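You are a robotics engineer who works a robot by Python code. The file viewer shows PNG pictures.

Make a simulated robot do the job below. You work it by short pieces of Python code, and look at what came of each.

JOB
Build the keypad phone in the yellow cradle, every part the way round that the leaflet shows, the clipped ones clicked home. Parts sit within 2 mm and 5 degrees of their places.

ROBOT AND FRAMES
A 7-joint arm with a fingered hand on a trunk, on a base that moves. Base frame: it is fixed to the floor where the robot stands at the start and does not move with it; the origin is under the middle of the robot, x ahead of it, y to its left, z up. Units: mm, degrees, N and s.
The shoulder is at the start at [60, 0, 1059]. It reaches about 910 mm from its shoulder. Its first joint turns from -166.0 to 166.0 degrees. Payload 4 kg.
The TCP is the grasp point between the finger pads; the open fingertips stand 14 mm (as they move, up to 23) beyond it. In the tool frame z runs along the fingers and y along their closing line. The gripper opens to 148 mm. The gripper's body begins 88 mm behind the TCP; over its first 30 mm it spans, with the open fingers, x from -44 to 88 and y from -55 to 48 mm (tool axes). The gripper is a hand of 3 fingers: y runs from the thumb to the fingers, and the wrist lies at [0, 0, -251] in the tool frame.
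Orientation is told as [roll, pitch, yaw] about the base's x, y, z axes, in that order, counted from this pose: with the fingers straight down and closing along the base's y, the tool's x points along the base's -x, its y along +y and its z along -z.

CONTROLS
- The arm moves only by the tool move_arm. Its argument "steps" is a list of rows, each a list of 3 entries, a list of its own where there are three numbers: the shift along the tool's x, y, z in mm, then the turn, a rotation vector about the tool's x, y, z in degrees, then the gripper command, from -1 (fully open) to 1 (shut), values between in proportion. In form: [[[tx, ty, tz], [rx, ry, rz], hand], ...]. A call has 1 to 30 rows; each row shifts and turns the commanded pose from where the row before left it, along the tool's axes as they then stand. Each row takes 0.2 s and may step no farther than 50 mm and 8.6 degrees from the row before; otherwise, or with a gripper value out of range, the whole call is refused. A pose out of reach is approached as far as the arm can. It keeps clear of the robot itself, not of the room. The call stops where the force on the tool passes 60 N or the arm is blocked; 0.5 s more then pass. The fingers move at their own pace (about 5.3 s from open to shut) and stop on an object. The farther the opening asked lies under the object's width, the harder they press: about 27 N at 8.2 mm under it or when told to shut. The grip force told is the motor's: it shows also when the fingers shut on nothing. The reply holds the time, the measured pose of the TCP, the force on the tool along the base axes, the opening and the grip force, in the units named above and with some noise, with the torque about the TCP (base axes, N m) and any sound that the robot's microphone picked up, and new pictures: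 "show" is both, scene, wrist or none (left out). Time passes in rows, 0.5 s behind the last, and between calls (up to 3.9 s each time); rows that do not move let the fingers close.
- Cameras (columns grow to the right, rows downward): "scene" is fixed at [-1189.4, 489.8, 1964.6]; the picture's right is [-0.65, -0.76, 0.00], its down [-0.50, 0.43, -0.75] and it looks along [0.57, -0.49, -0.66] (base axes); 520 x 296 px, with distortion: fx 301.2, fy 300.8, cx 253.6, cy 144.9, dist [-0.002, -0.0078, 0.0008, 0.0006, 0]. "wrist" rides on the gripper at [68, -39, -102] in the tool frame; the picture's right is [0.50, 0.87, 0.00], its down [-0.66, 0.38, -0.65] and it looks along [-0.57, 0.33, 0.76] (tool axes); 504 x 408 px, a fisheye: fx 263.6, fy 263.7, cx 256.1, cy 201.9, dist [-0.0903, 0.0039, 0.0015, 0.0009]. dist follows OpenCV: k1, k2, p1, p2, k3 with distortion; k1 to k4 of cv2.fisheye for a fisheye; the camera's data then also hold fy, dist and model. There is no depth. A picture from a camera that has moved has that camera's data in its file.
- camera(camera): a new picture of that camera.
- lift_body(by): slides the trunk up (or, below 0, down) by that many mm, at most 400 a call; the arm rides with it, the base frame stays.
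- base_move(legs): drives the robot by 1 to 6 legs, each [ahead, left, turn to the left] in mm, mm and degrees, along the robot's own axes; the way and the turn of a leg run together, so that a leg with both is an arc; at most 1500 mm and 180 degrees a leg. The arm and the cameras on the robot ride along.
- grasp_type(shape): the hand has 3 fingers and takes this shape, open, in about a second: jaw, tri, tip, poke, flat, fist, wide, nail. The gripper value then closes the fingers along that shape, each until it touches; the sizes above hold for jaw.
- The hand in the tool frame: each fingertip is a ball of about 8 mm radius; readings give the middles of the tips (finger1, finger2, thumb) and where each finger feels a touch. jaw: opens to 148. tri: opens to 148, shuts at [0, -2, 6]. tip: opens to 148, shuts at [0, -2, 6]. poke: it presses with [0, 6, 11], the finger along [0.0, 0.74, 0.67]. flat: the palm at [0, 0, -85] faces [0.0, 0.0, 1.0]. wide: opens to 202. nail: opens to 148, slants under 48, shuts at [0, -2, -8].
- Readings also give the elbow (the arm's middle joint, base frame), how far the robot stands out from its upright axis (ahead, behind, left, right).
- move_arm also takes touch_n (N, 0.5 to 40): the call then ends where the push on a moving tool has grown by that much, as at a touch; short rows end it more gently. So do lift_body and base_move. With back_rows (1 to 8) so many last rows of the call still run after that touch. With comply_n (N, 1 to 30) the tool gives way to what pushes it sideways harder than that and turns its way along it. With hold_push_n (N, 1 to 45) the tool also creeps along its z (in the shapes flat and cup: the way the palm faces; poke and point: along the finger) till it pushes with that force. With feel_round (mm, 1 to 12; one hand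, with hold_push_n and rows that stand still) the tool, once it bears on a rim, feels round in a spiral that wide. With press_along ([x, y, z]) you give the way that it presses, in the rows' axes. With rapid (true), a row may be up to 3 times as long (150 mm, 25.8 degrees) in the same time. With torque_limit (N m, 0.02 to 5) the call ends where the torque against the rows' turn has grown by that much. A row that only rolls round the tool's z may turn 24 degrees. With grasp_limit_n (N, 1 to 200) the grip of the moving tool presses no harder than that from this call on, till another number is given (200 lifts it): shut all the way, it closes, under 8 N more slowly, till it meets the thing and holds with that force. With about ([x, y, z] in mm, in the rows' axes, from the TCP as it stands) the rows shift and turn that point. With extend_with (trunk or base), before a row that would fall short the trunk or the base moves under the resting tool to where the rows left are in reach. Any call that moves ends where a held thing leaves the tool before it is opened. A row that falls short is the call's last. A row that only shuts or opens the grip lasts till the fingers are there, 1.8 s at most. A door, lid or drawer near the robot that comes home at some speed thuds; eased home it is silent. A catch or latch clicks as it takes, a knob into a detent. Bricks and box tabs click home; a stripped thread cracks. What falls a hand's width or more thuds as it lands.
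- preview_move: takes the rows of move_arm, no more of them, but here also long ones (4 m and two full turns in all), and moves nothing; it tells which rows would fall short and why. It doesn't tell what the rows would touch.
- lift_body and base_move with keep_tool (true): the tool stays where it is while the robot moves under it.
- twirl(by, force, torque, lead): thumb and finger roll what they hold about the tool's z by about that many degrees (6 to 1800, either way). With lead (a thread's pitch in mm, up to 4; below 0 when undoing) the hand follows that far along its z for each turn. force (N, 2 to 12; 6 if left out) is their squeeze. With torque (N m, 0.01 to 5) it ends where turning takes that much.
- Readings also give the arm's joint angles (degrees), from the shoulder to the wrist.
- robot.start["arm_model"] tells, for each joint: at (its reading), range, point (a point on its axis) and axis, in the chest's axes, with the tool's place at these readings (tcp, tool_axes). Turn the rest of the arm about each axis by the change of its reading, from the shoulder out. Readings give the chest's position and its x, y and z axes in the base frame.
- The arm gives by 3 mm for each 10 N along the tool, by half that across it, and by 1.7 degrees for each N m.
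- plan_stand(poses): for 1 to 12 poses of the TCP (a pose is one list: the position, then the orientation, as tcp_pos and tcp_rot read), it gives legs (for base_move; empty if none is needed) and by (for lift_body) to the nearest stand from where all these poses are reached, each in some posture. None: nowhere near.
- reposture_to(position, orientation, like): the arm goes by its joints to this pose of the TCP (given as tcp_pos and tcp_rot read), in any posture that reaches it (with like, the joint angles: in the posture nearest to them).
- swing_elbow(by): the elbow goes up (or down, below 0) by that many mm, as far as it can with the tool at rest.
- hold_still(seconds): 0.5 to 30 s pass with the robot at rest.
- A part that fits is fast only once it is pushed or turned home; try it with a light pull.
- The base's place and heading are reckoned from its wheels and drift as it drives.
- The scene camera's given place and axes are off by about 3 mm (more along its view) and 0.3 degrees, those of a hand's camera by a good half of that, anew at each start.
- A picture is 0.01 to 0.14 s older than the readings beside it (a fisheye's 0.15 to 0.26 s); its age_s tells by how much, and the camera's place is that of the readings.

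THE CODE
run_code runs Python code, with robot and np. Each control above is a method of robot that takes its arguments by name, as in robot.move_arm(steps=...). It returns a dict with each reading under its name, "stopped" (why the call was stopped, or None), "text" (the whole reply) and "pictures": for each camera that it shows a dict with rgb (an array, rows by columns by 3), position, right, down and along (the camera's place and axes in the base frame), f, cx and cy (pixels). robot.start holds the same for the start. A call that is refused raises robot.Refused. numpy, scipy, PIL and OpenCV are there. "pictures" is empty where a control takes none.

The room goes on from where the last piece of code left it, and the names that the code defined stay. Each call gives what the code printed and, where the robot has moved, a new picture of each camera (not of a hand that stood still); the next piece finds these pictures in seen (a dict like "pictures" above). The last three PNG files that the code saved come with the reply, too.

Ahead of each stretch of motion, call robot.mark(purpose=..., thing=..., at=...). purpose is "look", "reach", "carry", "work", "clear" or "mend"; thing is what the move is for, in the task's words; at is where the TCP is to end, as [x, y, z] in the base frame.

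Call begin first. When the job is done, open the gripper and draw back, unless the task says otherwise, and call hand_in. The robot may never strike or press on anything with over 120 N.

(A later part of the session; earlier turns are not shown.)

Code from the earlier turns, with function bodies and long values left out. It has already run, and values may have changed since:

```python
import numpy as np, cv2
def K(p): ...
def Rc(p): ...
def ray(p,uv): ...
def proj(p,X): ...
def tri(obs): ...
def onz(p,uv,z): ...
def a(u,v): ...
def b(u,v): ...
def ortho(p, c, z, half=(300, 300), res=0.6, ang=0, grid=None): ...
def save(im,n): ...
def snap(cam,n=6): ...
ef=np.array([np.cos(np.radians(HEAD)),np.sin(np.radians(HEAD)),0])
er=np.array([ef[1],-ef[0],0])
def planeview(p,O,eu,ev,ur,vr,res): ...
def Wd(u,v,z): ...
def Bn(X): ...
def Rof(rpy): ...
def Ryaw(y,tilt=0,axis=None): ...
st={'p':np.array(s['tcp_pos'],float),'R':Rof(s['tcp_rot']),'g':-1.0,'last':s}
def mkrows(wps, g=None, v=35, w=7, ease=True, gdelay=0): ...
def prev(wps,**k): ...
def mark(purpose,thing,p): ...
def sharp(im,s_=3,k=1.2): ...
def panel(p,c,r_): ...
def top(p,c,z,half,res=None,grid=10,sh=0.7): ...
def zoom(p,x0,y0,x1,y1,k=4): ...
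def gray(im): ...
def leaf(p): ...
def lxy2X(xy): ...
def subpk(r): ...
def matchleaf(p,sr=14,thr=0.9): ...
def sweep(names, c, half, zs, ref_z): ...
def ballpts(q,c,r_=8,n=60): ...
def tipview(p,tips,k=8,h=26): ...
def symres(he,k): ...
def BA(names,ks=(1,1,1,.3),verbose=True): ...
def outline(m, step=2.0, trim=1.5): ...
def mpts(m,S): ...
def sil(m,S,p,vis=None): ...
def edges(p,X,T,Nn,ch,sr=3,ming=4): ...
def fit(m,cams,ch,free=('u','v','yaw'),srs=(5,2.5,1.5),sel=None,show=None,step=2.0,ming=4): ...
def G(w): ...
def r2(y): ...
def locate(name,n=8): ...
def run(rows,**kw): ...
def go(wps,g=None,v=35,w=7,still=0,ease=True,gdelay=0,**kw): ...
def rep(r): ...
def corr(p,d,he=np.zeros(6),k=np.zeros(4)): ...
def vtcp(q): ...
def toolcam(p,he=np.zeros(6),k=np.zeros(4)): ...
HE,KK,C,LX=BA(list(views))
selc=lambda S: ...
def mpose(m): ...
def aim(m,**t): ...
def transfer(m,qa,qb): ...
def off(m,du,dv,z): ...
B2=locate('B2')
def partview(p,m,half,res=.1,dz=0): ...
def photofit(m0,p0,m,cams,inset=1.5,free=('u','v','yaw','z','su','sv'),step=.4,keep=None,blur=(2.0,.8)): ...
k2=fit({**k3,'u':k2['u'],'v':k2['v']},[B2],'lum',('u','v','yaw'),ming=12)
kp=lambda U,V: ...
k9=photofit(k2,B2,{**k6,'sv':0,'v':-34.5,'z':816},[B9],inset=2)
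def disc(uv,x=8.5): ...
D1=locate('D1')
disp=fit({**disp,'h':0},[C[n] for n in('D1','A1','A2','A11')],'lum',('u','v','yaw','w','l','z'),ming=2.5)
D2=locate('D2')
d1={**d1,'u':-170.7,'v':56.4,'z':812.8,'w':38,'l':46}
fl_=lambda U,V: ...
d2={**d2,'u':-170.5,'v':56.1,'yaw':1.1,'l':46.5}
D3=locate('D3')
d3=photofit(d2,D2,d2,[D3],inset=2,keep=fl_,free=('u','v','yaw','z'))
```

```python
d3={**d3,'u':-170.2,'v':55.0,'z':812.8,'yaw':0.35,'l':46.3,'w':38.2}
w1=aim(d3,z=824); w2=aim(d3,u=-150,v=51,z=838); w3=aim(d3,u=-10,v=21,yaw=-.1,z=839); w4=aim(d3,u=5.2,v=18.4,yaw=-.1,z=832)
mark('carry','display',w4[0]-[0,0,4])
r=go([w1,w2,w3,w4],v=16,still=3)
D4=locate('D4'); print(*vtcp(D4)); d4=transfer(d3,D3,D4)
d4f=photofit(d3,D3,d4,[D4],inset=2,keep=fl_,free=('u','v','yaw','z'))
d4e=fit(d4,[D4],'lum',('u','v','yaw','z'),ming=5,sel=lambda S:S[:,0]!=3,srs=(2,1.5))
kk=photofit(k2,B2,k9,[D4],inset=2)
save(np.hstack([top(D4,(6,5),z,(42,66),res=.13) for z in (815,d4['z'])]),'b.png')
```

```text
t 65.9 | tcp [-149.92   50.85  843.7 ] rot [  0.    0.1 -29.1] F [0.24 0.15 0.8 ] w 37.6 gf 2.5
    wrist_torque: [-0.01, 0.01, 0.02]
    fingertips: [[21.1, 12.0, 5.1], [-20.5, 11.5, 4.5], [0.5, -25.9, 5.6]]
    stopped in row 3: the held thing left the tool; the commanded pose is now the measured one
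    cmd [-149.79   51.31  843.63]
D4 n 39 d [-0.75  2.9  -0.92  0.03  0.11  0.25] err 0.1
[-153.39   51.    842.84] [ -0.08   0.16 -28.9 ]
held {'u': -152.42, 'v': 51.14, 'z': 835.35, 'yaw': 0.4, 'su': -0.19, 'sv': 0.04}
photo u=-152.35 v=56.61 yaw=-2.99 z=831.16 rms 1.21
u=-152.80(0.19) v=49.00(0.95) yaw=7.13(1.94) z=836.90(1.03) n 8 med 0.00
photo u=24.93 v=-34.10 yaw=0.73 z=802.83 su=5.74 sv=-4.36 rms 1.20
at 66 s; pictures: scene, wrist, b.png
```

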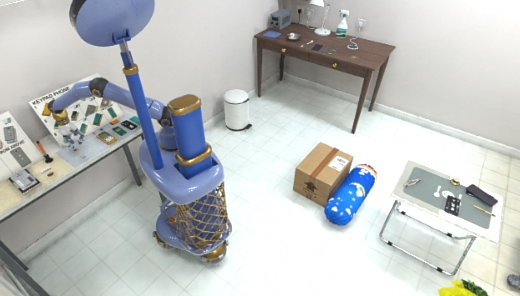

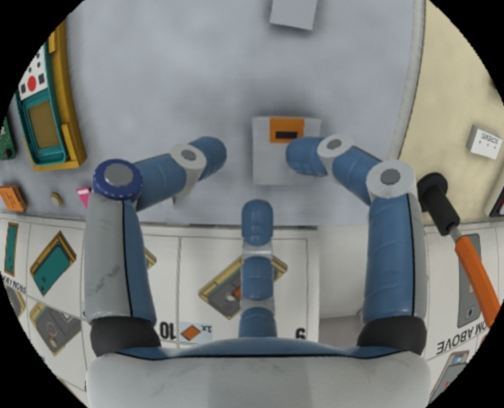

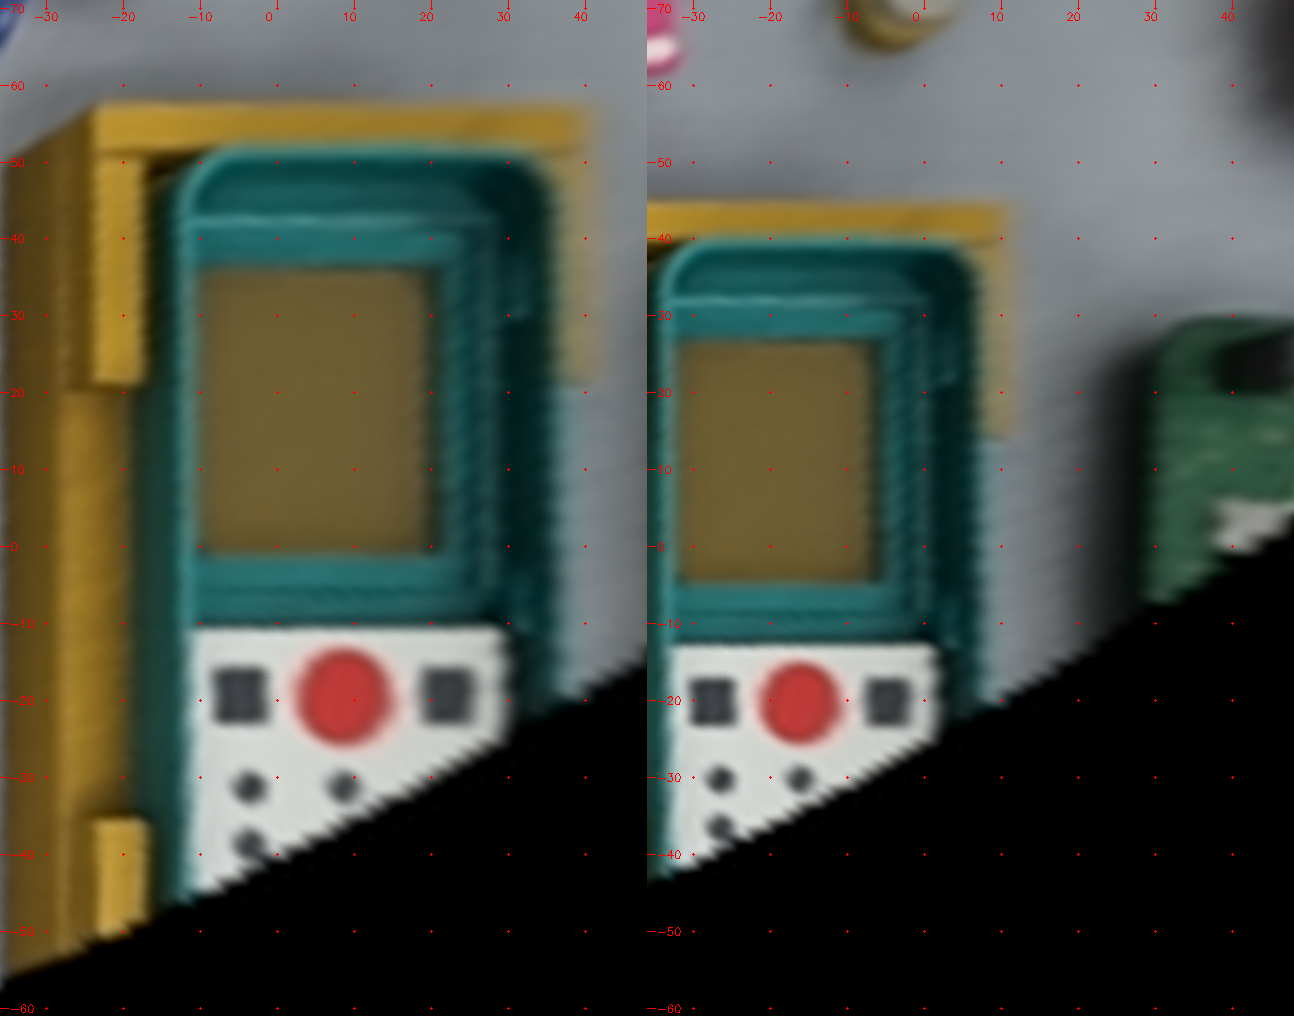

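```python
d4=photofit(d3,D3,d3,[D4],inset=2,keep=lambda U,V:(V<-8)&(U>-3)&(U<13),free=('u','v','yaw'))
save(top(D4,(-170,55),812.8,(50,45),grid=10,res=.15),'a.png')
st['p']=Wd(-149.9,50.9,843.7)
mark('mend','display',Wd(-170,54,817.6))
if abs(d4['u']+170.2)<2.5 and abs(d4['v']-54.5)<3:
    tgt=Wd(d4['u']+.3,d4['v']-.3,830)
    r=go([(tgt,Ryaw(-29.6)),(tgt-[0,0,12.2],None)],g=G(58),v=7,still=2,grasp_limit_n=8)
    D5=locate('D5'); print(*vtcp(D5))
    d5=photofit(d3,D3,d4,[D5],inset=2,keep=fl_,free=('u','v','yaw'))
    save(top(D5,(-170,55),812.8,(50,45),grid=10),'b.png')
```

```text
photo u=-169.80 v=52.62 yaw=2.07 rms 0.12
t 68.2 | tcp [-170.26   51.76  819.2 ] rot [ -0.2   0.1 -29.6] F [0.17 0.27 0.1 ] w 58.3 gf 0.0
    mean force: [0.29, 0.03, 0.79]
    wrist_torque: [0.01, -0.02, -0.01]
    fingertips: [[31.7, 17.7, 6.6], [-32.2, 18.4, 6.0], [0.4, -36.7, 6.3]]
    touch: [[28.1, 20.9, 15.4], [-30.4, 19.2, 15.2], -]
    cmd [-169.5    52.32  817.8 ]
D5 n 30 d [-0.55  1.87 -0.29  0.05  0.07  0.16] err 0.12
[-171.98   51.81  817.94] [ -0.28   0.1  -29.42]
photo u=-169.71 v=52.70 yaw=1.14 rms 0.11
at 68 s; pictures: scene, wrist, a.png, b.png
```

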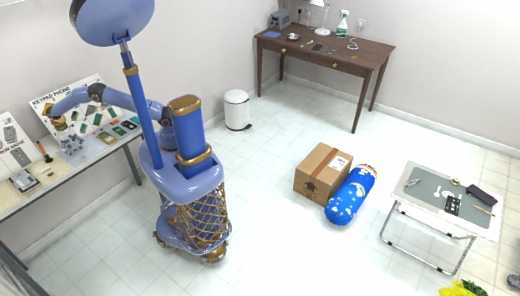

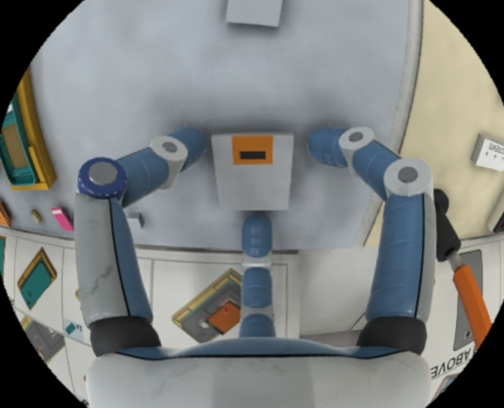

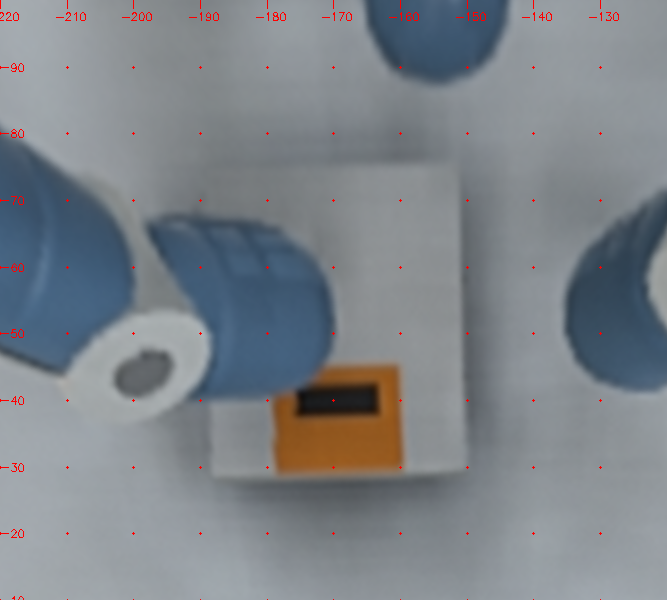

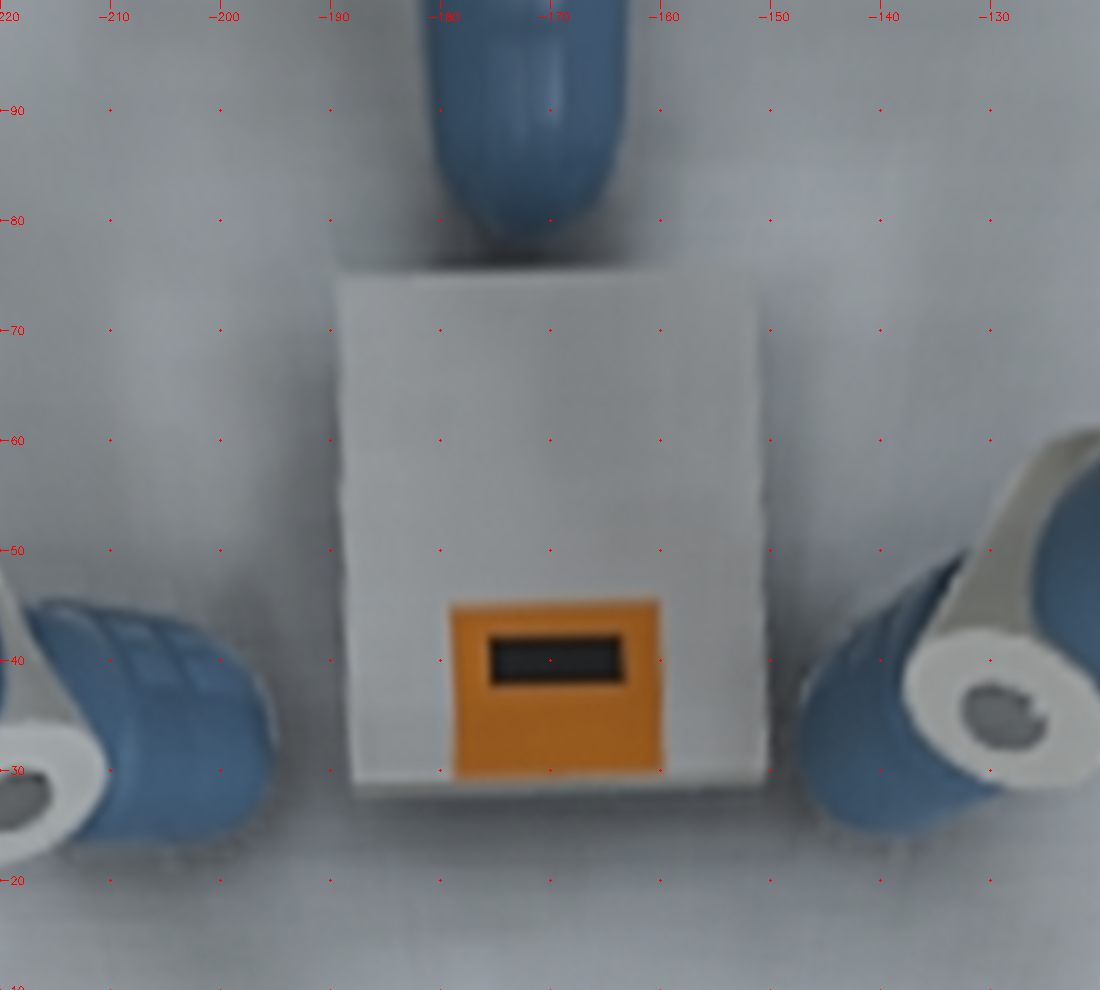

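```python
d5={**d3,'u':-169.7,'v':52.4,'yaw':1.65}
r=go([(st['p']+1.6*er+0.2*ef+[0,0,.15],Ryaw(-28.5))],g=G(34),gdelay=2,v=.9,ease=False,still=3,grasp_limit_n=3)
D6=locate('D6'); print(*vtcp(D6))
d6=photofit(d5,D5,d5,[D6],inset=2,keep=fl_,free=('u','v','yaw'))
mark('carry','display',Wd(5.5,18,836))
r=go([(st['p']+[0,0,14],None)],v=4,still=2)
D7=locate('D7'); print(*vtcp(D7)); d7=transfer(d6,D6,D7)
d7f=photofit(d5,D5,d7,[D7],inset=2,keep=fl_,free=('u','v','yaw'))
save(np.hstack([top(D6,(-170,53),812.8,(32,32),grid=10,res=.1),top(D7,(-170,53),d7['z'],(32,32),grid=10,res=.1)]),'b.png')
```

```text
t 69.7 | tcp [-167.39   53.03  817.4 ] rot [ -0.2   0.  -28.8] F [0.58 0.27 0.3 ] w 42.4 gf 2.6
    mean force: [0.32, -0.28, 0.62]
    wrist_torque: [0.0, -0.03, 0.01]
    fingertips: [[25.9, 14.9, 6.4], [-24.3, 13.8, 5.3], [-0.3, -28.5, 5.9]]
    touch: [[22.2, 10.0, 5.7], [-17.6, 10.7, 6.2], [3.1, -23.1, 5.9]]
    cmd [-167.9    52.52  817.95]
D6 n 30 d [-0.73  1.54 -0.01 -0.07  0.01  0.11] err 0.09
[-169.79   52.44  818.02] [ -0.27   0.02 -28.63]
photo u=-170.42 v=51.90 yaw=1.04 rms 0.10
t 71.2 | tcp [-167.79   52.2   831.9 ] rot [ -0.2   0.  -28.8] F [-0.62 -0.47 -0.5 ] w 42.4 gf 3.3
    mean force: [0.27, 0.17, -0.41]
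    wrist_torque: [0.02, -0.02, 0.01]
    fingertips: [[25.9, 14.9, 6.4], [-24.3, 13.8, 5.3], [-0.3, -28.5, 5.9]]
    touch: [[22.6, 11.0, 6.0], [-18.5, 11.0, 5.7], [3.6, -22.9, 5.5]]
    cmd [-167.9    52.52  831.95]
D7 n 42 d [-0.35  1.53  0.15 -0.04  0.01  0.13] err 0.1
[-169.83   52.11  832.46] [ -0.24  -0.05 -28.64]
held {'u': -170.46, 'v': 51.57, 'z': 827.24, 'yaw': 1.03, 'su': 0.0, 'sv': 0.08}
photo u=-170.45 v=51.57 yaw=1.14 rms 0.10
at 71 s; pictures: scene, wrist, b.png
```

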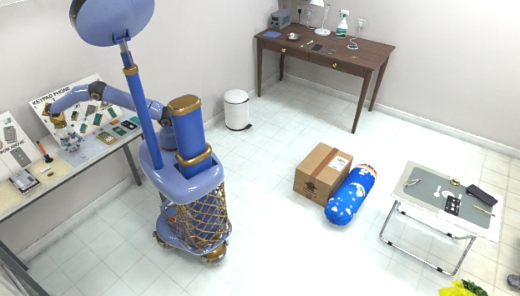

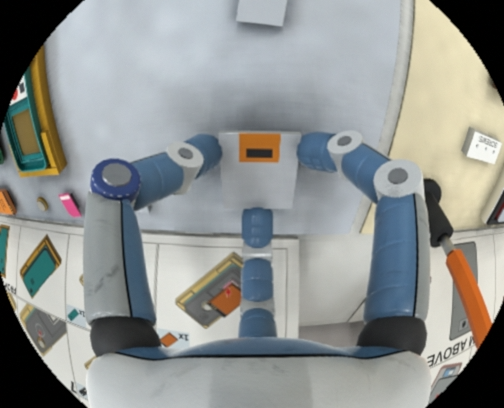

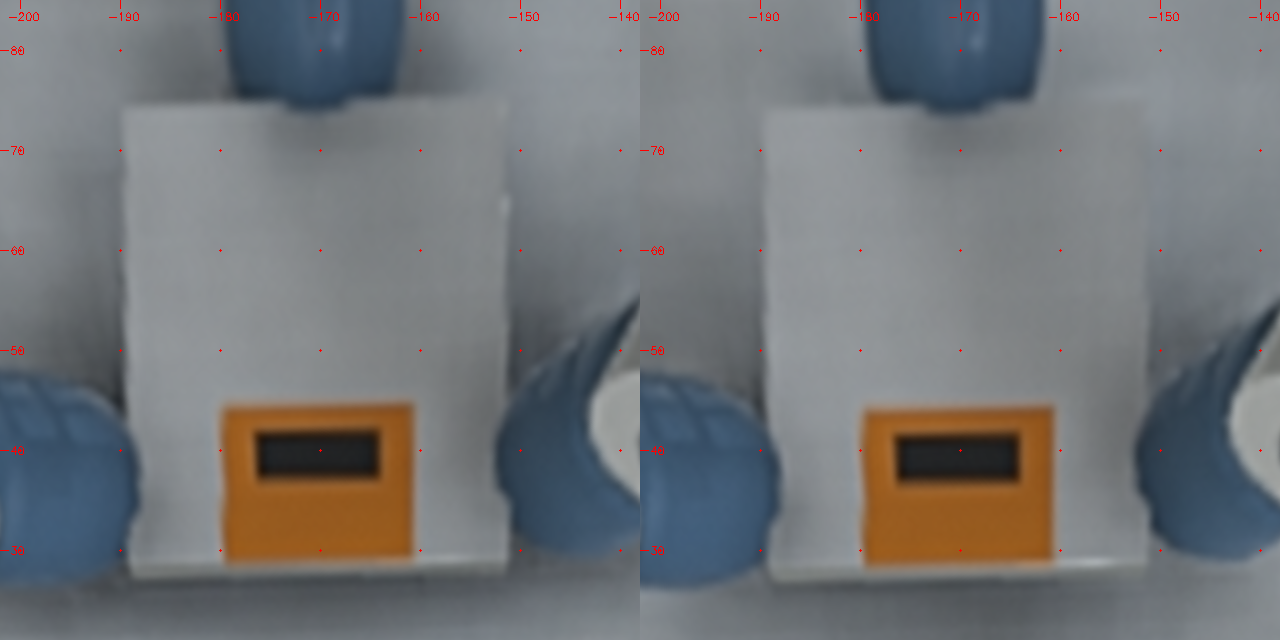

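```python
w2=aim(d7,u=-150,v=48,z=839); w3=aim(d7,u=-10,v=21,yaw=-.1,z=839); w4=aim(d7,u=4.4,v=18.4,yaw=-.1,z=834)
mark('carry','display',w4[0]-[0,0,3])
r=go([w2,w3,w4],v=14,still=3)
D8=locate('D8'); print(*vtcp(D8)); d8=transfer(d6,D6,D8)
d8f=photofit(d5,D5,d8,[D8],inset=2,keep=fl_,free=('u','v','yaw'))
kk=photofit(k2,B2,k9,[D8],inset=2)
save(np.hstack([top(D8,(6,5),z,(42,66),res=.13) for z in (815,d8['z'])]),'b.png')
```

```text
t 74.7 | tcp [  6.22  19.8  838.9 ] rot [ -0.3   0.2 -29.7] F [-0.33 -0.54 -0.3 ] w 43.2 gf 3.4
    mean force: [0.03, 0.37, 0.24]
    wrist_torque: [0.03, 0.01, 0.0]
    fingertips: [[25.3, 15.4, 4.6], [-24.3, 13.8, 5.3], [-0.3, -28.5, 5.9]]
    touch: [[23.3, 8.4, 5.0], [-18.8, 9.4, 5.2], [3.3, -22.7, 6.2]]
    cmd [  6.98  19.3  838.71]
D8 n 17 d [-0.72  0.72  0.1  -0.05 -0.01  0.04] err 0.12
[  5.55  18.99 839.63] [ -0.36   0.17 -29.62]
held {'u': 4.91, 'v': 18.45, 'z': 834.41, 'yaw': 0.05, 'su': 0.0, 'sv': -0.17}
photo u=4.99 v=18.73 yaw=0.44 rms 0.09
photo u=5.68 v=-34.22 yaw=-0.27 z=816.21 su=-0.08 sv=0.21 rms 0.12
at 75 s; pictures: scene, wrist, b.png
```

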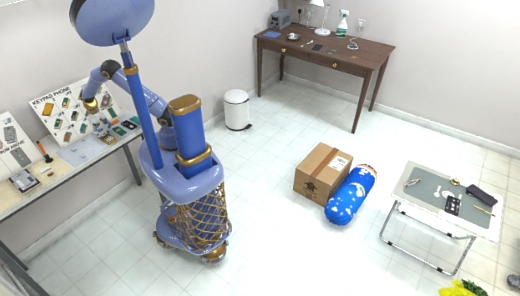

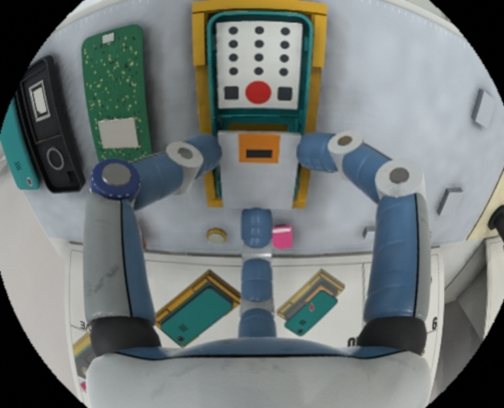

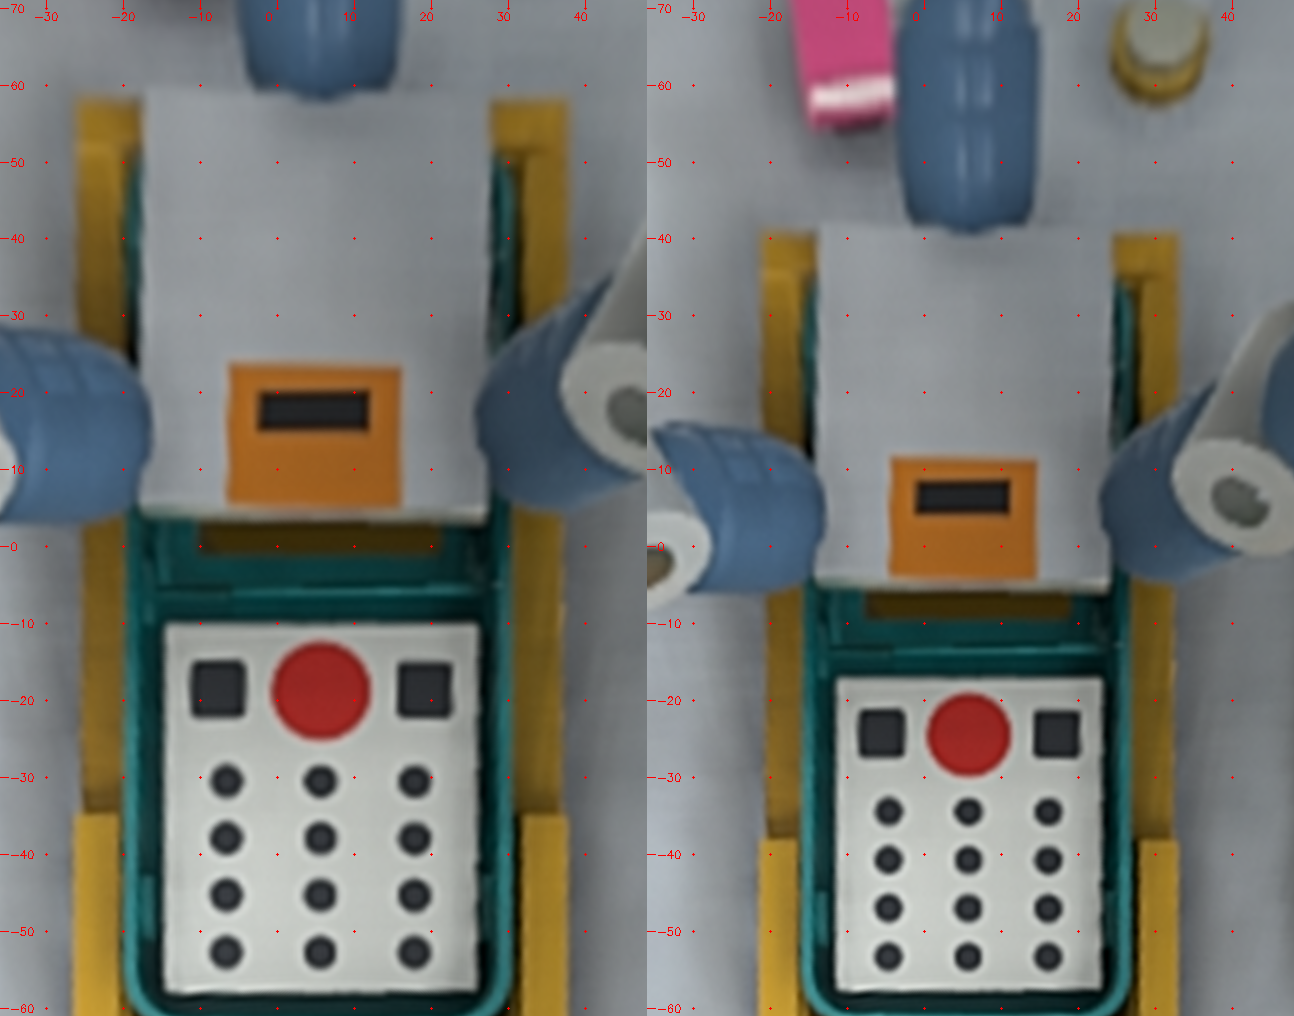

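```python
d8={**d8,'u':5.05,'v':18.5,'yaw':-0.3}
w1=aim(d8,u=5.75,v=18.8,z=833,yaw=-.1); w2=aim(d8,u=5.75,v=18.8,z=830.7,yaw=-.1)
mark('carry','display',w2[0])
r=go([w1,w2],v=1.2,ease=False,still=2)
D9=locate('D9'); print(*vtcp(D9)); d9=transfer(d8,D8,D9)
kk=photofit(k2,B2,k9,[D9],inset=2)
save(np.hstack([top(D9,(6,5),z,(42,66),res=.13) for z in (815,d9['z'])]),'b.png')
```

```text
t 76.0 | tcp [  7.46  19.4  835.3 ] rot [ -0.4   0.2 -29.7] F [ 0.73 -0.38  0.1 ] w 43.2 gf 2.5
    mean force: [0.05, -0.35, -0.32]
    wrist_torque: [-0.01, 0.03, -0.04]
    fingertips: [[27.1, 14.0, 5.2], [-24.2, 13.8, 5.3], [-0.3, -28.5, 5.9]]
    touch: [[23.3, 9.3, 5.4], [-17.4, 11.4, 5.8], [3.0, -23.3, 6.9]]
    cmd [  7.68  19.6  834.99]
D9 n 17 d [-0.46  0.67  0.14 -0.1  -0.04  0.06] err 0.1
[  6.71  19.04 835.31] [ -0.37   0.18 -29.63]
held {'u': 6.21, 'v': 18.55, 'z': 830.1, 'yaw': -0.31, 'su': 0.01, 'sv': -0.18}
photo u=5.60 v=-34.19 yaw=-0.26 z=816.13 su=0.12 sv=0.22 rms 0.13
at 76 s; pictures: scene, wrist, b.png
```

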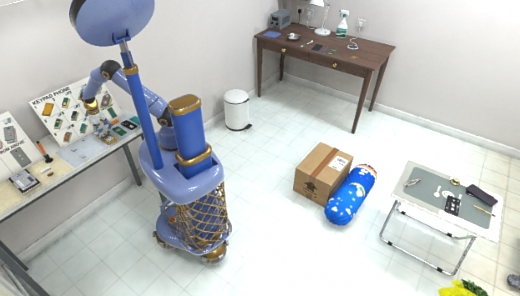

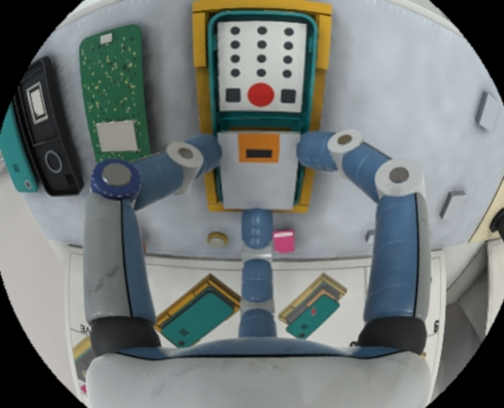

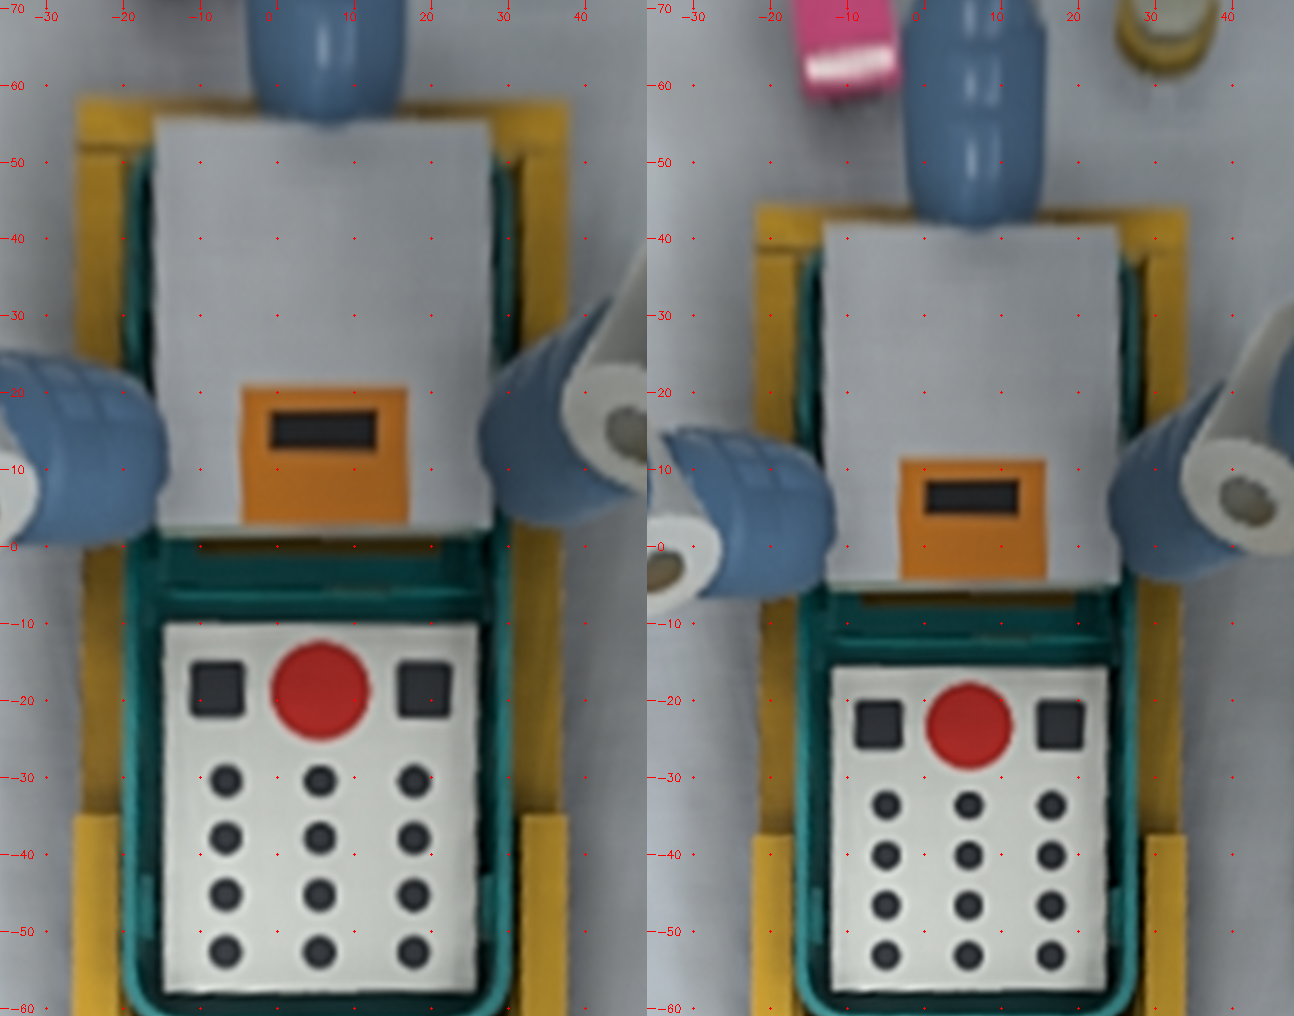

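```python
mark('clear','display',st['p'])
r=go([(st['p']-0.4*er+0.1*ef,None)],g=G(60),gdelay=3,v=.14,ease=False,still=2)
D10=locate('D10'); print(*vtcp(D10))
d10=fit({**d3,'u':5.8,'v':17.6,'z':817,'yaw':0,'h':0},[D10],'lum',('u','v','yaw','z','su','sv'),ming=8,show='a.png')
d10p=photofit(d5,D5,{**d10,'su':0,'sv':0},[D10],inset=2,keep=fl_,free=('u','v','yaw','z'))
save(np.hstack([top(D10,(6,5),z,(42,66),res=.13) for z in (817,)]),'b.png')
```

```text
t 77.9 | tcp [  6.98  19.52 834.8 ] rot [ -0.4   0.2 -29.7] F [-0.61  0.45  0.3 ] w 61.1 gf 0.2
    mean force: [0.32, -0.11, 0.43]
    wrist_torque: [-0.01, -0.01, 0.0]
    fingertips: [[33.7, 18.9, 6.6], [-32.7, 19.1, 4.6], [-0.1, -37.5, 5.8]]
    cmd [  7.28  19.7  834.99]
D10 n 18 d [ 0.    0.84 -0.15  0.01  0.04  0.04] err 0.12
[  5.97  19.94 835.2 ] [ -0.39   0.21 -29.63]
u=5.24(0.06) v=18.61(0.20) yaw=-0.22(0.23) z=817.48(0.34) su=0.08(0.70) sv=0.44(0.37) n 82 med 0.08
photo u=5.20 v=18.06 yaw=0.28 z=818.73 rms 0.09
at 78 s; pictures: scene, wrist, a.png, b.png
```

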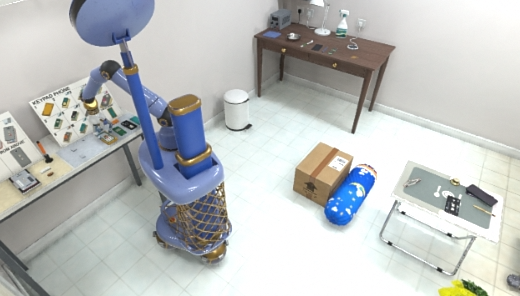

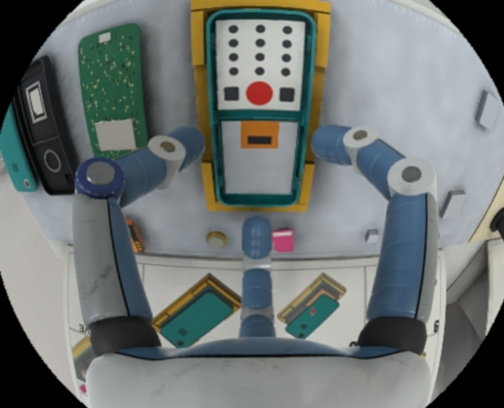

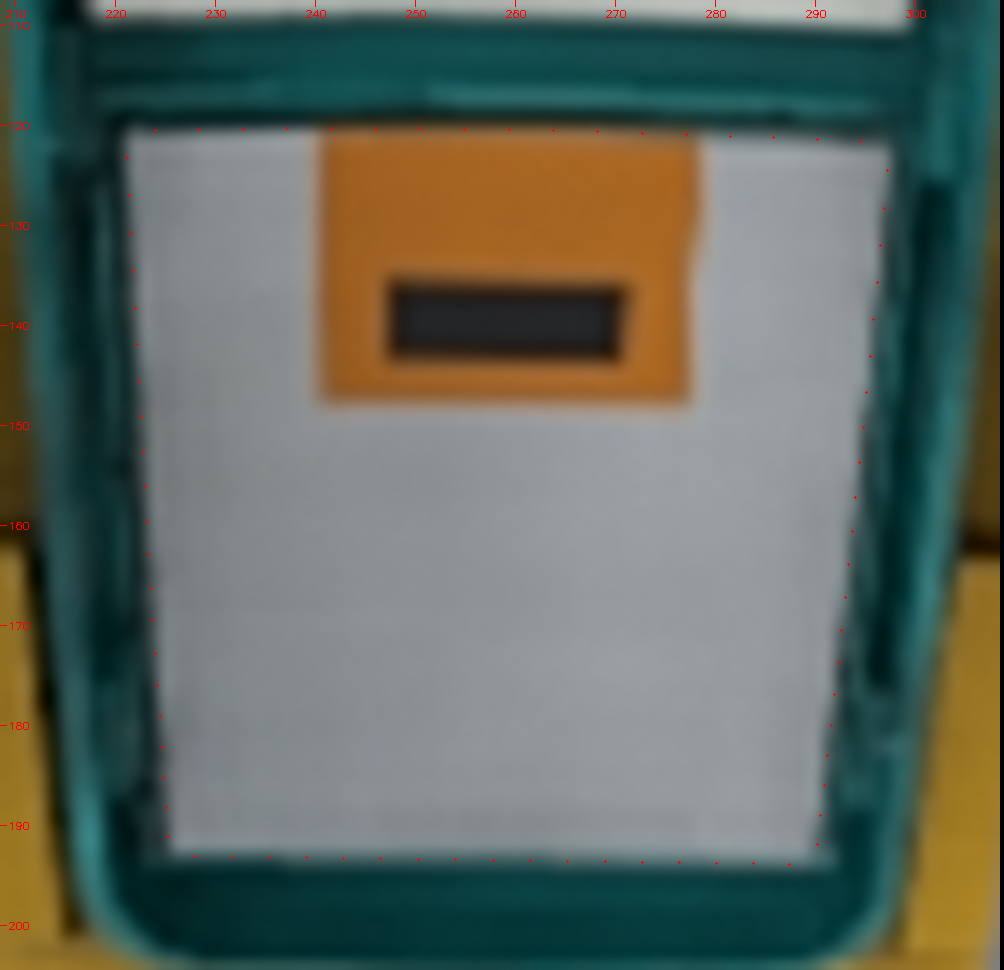

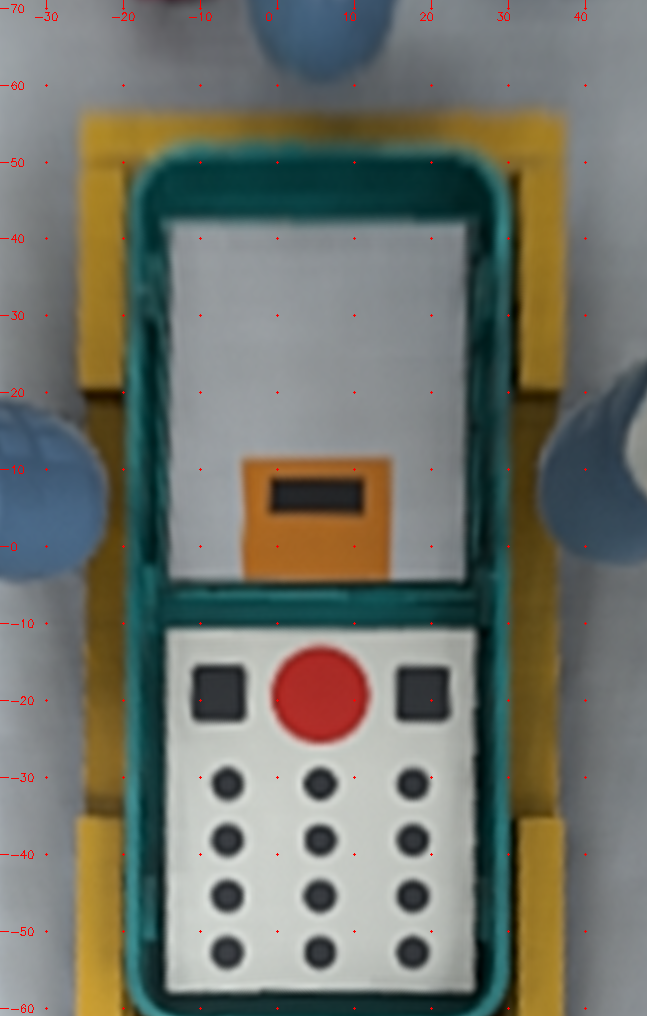

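```python
brd=fit(dict(u=89,v=-12,yaw=-2,w=43,l=104,r=7,z=811.5,h=1),[C[n] for n in('A10','A11','D8','B9','A1')],'dark',('u','v','yaw','w','l','r','z'),ming=8)
b0=fit(brd,[C['D8']],'dark',('u','v','yaw'),ming=8,show='a.png')
save(np.hstack([top(C[n],(89,-12),brd['z'],(32,62),res=.2) for n in ('A10','D8','B9','A1')]),'b.png')
```

```text
u=89.69(0.18) v=-12.37(0.11) yaw=-3.04(0.08) w=47.10(0.20) l=108.46(0.20) r=8.13(0.53) z=810.82(0.24) n 333 med 0.09
u=89.73(0.08) v=-12.44(0.10) yaw=-2.95(0.17) n 74 med 0.07
at 78 s; pictures: a.png, b.png
```

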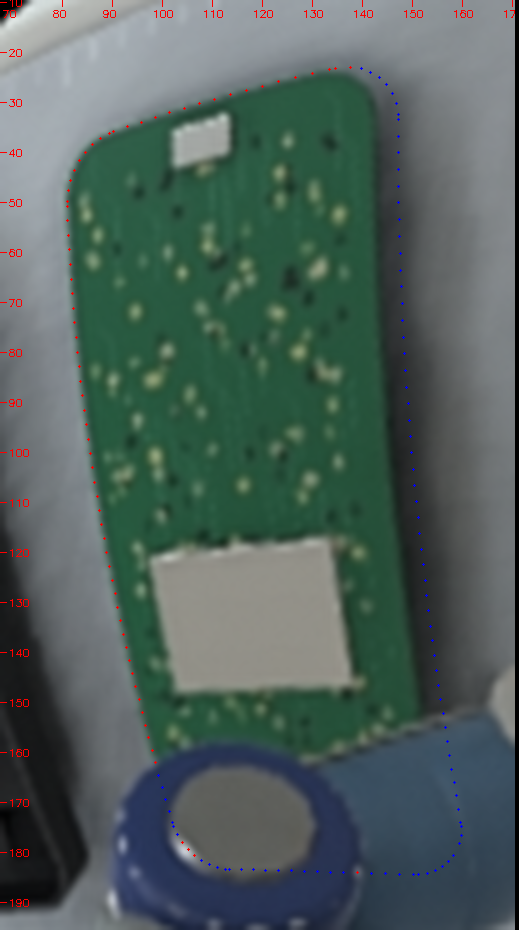

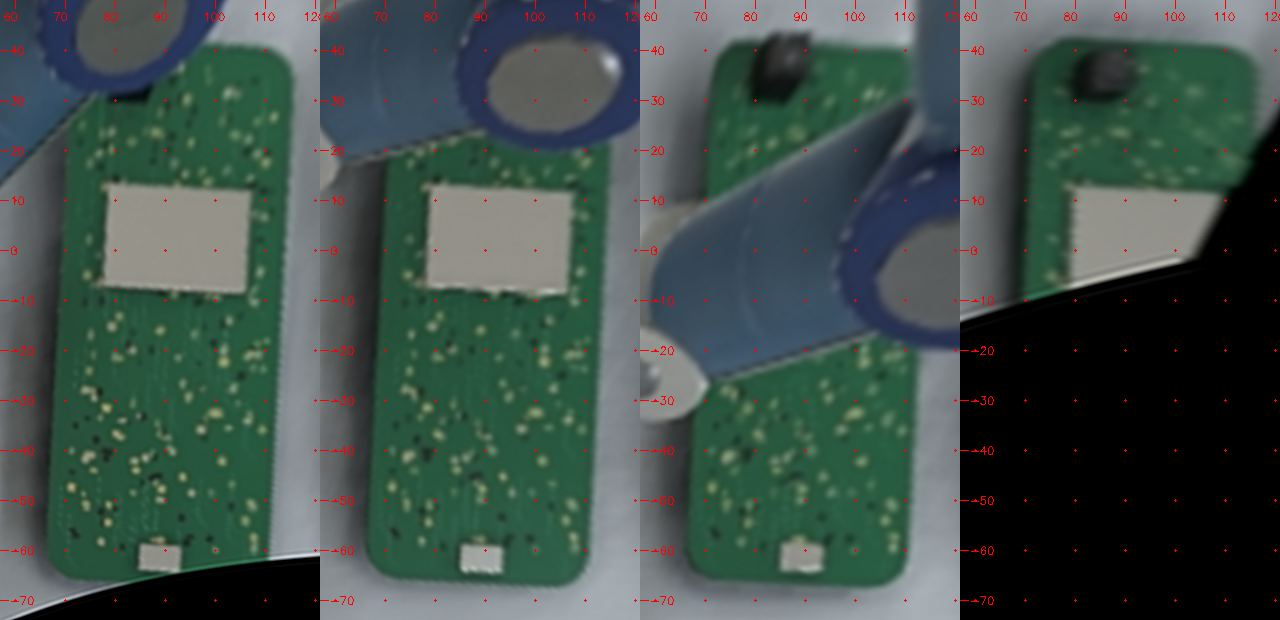

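```python
brd={**brd,'u':91.3,'w':43.3,'l':108,'z':811.3,'r':7}
mark('reach','circuit board',Wd(82,-11.7,817.8))
r=go([(Wd(10,18,846),None),(Wd(76,-10,846),Ryaw(-4)),(Wd(82,-11.7,835),Ryaw(-3))],g=G(74),v=22,still=2,grasp_limit_n=8)
E1=locate('E1'); print(*vtcp(E1))
e1=fit(brd,[E1],'dark',('u','v','yaw','w','l','r'),ming=5,show='a.png',srs=(3,2,1.5))
tx=lambda U,V:((V<0)&(V>-43))|((V>28)&(V<40))
for n in('A10','D8'): photofit(e1,E1,e1,[C[n]],inset=3,keep=lambda U,V:(V<0)&(V>-43),free=('u','v','yaw'))
save(top(E1,(80,0),811.3,(120,80),grid=10),'b.png')
d11=fit(d10,[E1,D10],'lum',('u','v','yaw','z','su','sv','w','l'),ming=8)
kk=photofit(k2,B2,k9,[E1,D10],inset=3,keep=lambda U,V:V<0)
```

```text
t 79.6 | tcp [ 81.27 -12.22 834.9 ] rot [ 0.   0.  -3.1] F [-0.35  0.7  -0.1 ] w 73.8 gf 0.1
    mean force: [0.22, 0.24, -0.54]
    wrist_torque: [-0.03, 0.0, 0.0]
    fingertips: [[39.0, 22.7, 6.6], [-39.4, 22.5, 4.4], [-0.3, -45.7, 5.8]]
    cmd [ 82.  -11.7 835. ]
E1 n 16 d [ 0.95  0.45 -0.33 -0.03  0.03  0.06] err 0.13
[ 81.29 -11.47 834.88] [-0.03 -0.03 -3.07]
u=90.92(0.04) v=-12.86(0.07) yaw=-3.21(0.07) w=44.17(0.07) l=107.96(0.16) r=7.35(0.27) n 160 med 0.08
photo u=90.83 v=-12.72 yaw=-3.15 rms 0.19
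photo u=90.81 v=-12.57 yaw=-3.14 rms 0.20
u=5.25(0.06) v=18.46(0.11) yaw=-0.22(0.19) z=817.63(0.12) su=-0.34(0.31) sv=-0.01(0.44) w=38.16(0.12) l=46.52(0.28) n 160 med 0.10
photo u=5.66 v=-34.27 yaw=0.06 z=817.01 su=-5.93 sv=0.11 rms 0.94
at 80 s; pictures: scene, wrist, a.png, b.png
```

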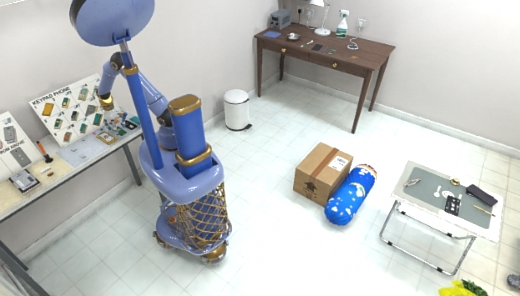

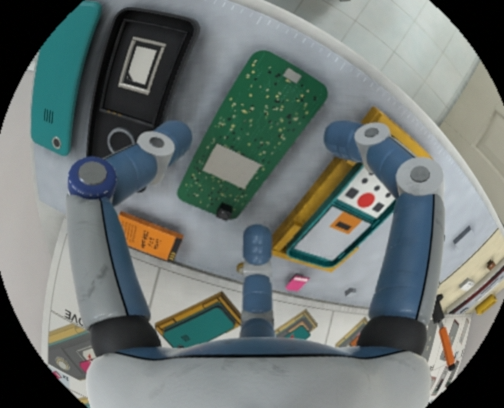

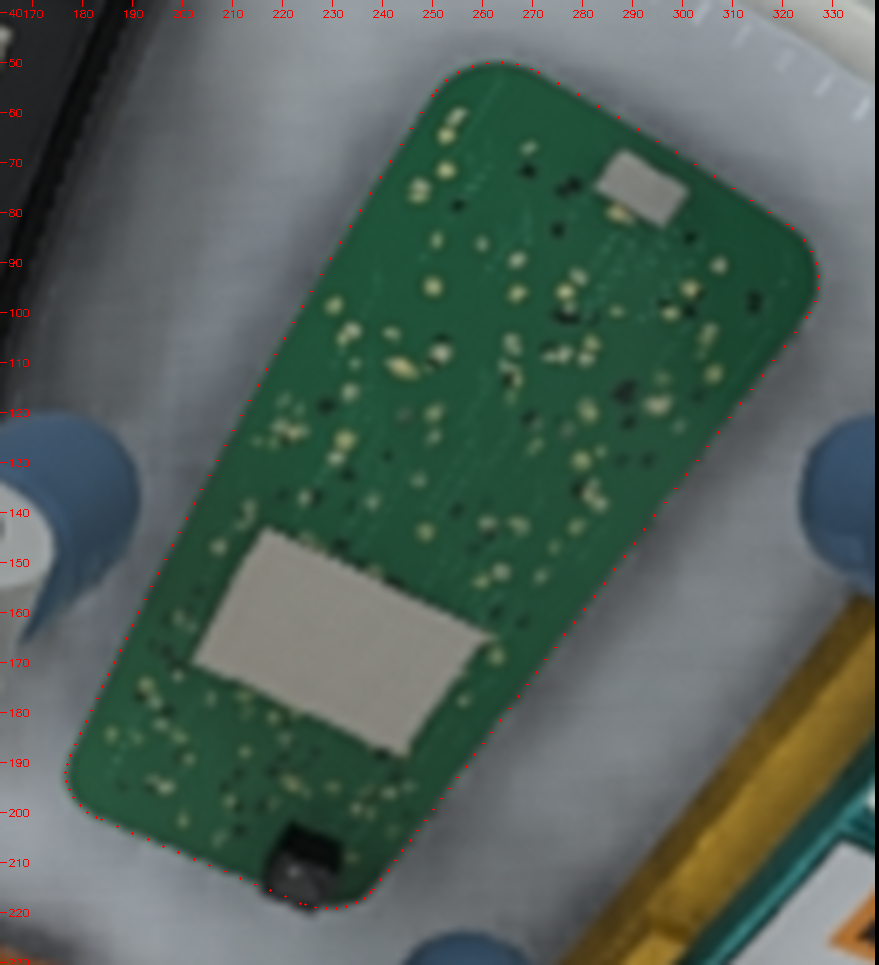

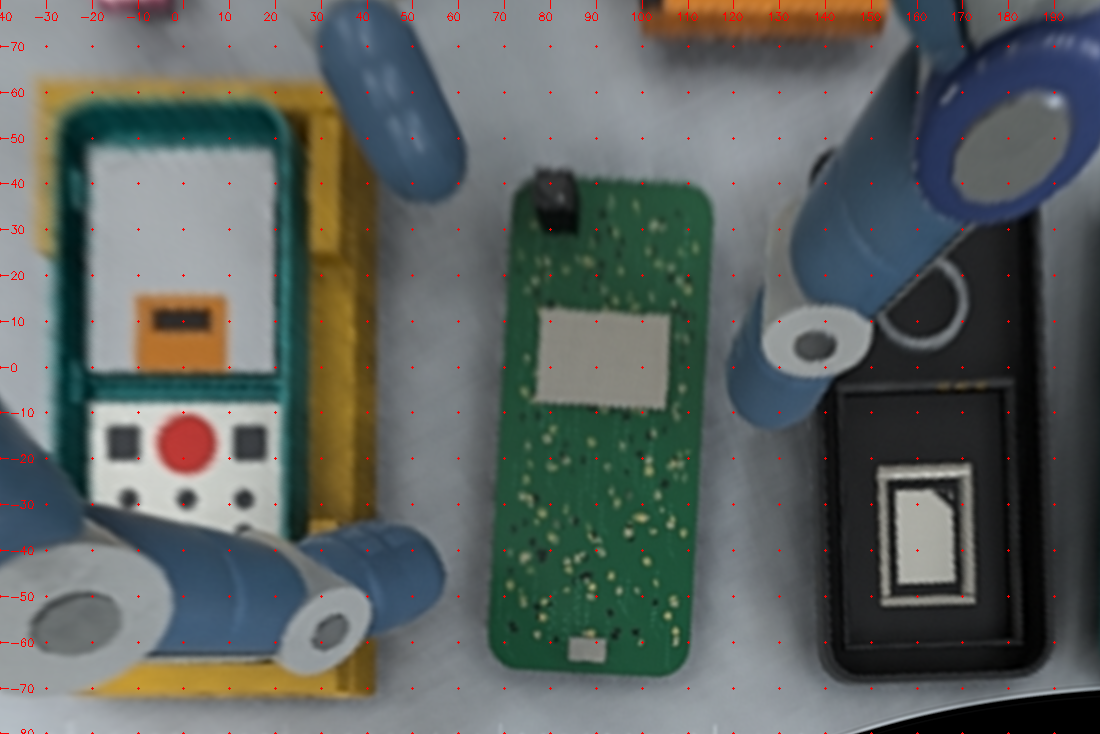

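```python
mark('reach','circuit board',Wd(81.8,-12.4,817.8))
r=go([(Wd(81.8,-12.4,823),Ryaw(-3.1)),(Wd(81.8,-12.4,817.8),None)],v=5,still=3)
E2=locate('E2'); print(*vtcp(E2))
e2=fit(e1,[E2],'dark',('u','v','yaw','z'),ming=5,srs=(3,2,1.5))
```

```text
t 81.3 | tcp [ 81.35 -13.17 818.9 ] rot [-0.1  0.  -3.2] F [ 0.1  -0.02 -0.2 ] w 73.8 gf 0.2
    mean force: [0.1, 0.02, -0.01]
    wrist_torque: [0.0, -0.01, -0.05]
    fingertips: [[39.0, 22.7, 6.6], [-39.4, 22.5, 4.4], [-0.3, -45.7, 5.8]]
    cmd [ 81.8 -12.4 817.8]
E2 n 9 d [ 0.58  0.21  0.19 -0.04 -0.12  0.  ] err 0.35
[ 81.5  -12.21 818.59] [-0.03  0.02 -3.19]
u=91.04(0.04) v=-13.30(0.07) yaw=-3.21(0.07) z=811.65(0.12) n 112 med 0.10
at 81 s; pictures: scene, wrist
```

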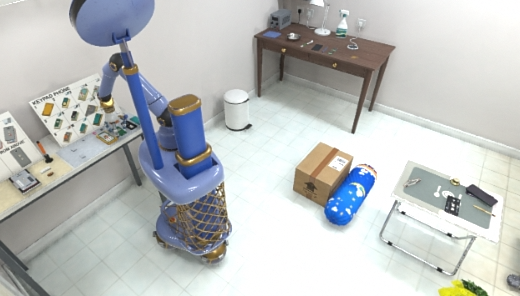

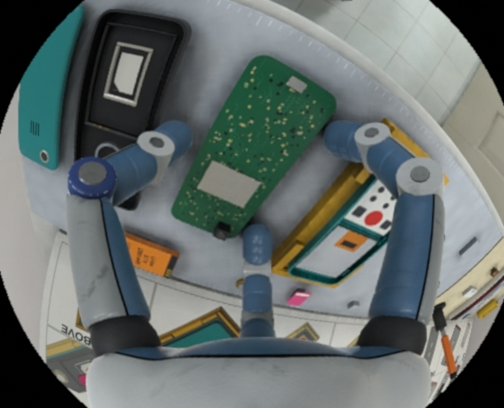

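```python
r=go([(Wd(81.8,-12.7,816.9),None)],g=G(50),gdelay=2,v=.5,ease=False,still=3,grasp_limit_n=3)
E3=locate('E3'); print(*vtcp(E3))
tx=lambda U,V:((V<0)&(V>-43))|((V>28)&(V<40))
e3=photofit(e2,E2,e2,[E3],inset=4,keep=tx)
```

```text
t 83.0 | tcp [ 80.86 -12.64 818.9 ] rot [-0.1  0.  -3.2] F [-0.44 -0.1   0.6 ] w 60.4 gf 3.4
    mean force: [0.13, -0.1, 0.68]
    wrist_torque: [-0.02, 0.01, -0.03]
    fingertips: [[30.4, 19.0, 4.6], [-31.0, 19.2, 5.1], [0.3, -37.9, 5.3]]
    touch: [[31.5, 13.0, 7.9], [-30.3, 13.1, 6.6], [-0.2, -32.4, 7.0]]
    cmd [ 81.8 -12.7 816.9]
E3 n 9 d [ 0.48  0.    0.06 -0.05 -0.08 -0.01] err 0.19
[ 81.63 -12.45 817.94] [-0.04  0.05 -3.2 ]
photo u=90.48 v=-12.96 yaw=-3.19 z=811.59 su=0.05 sv=0.02 rms 0.22
at 83 s; pictures: scene, wrist
```

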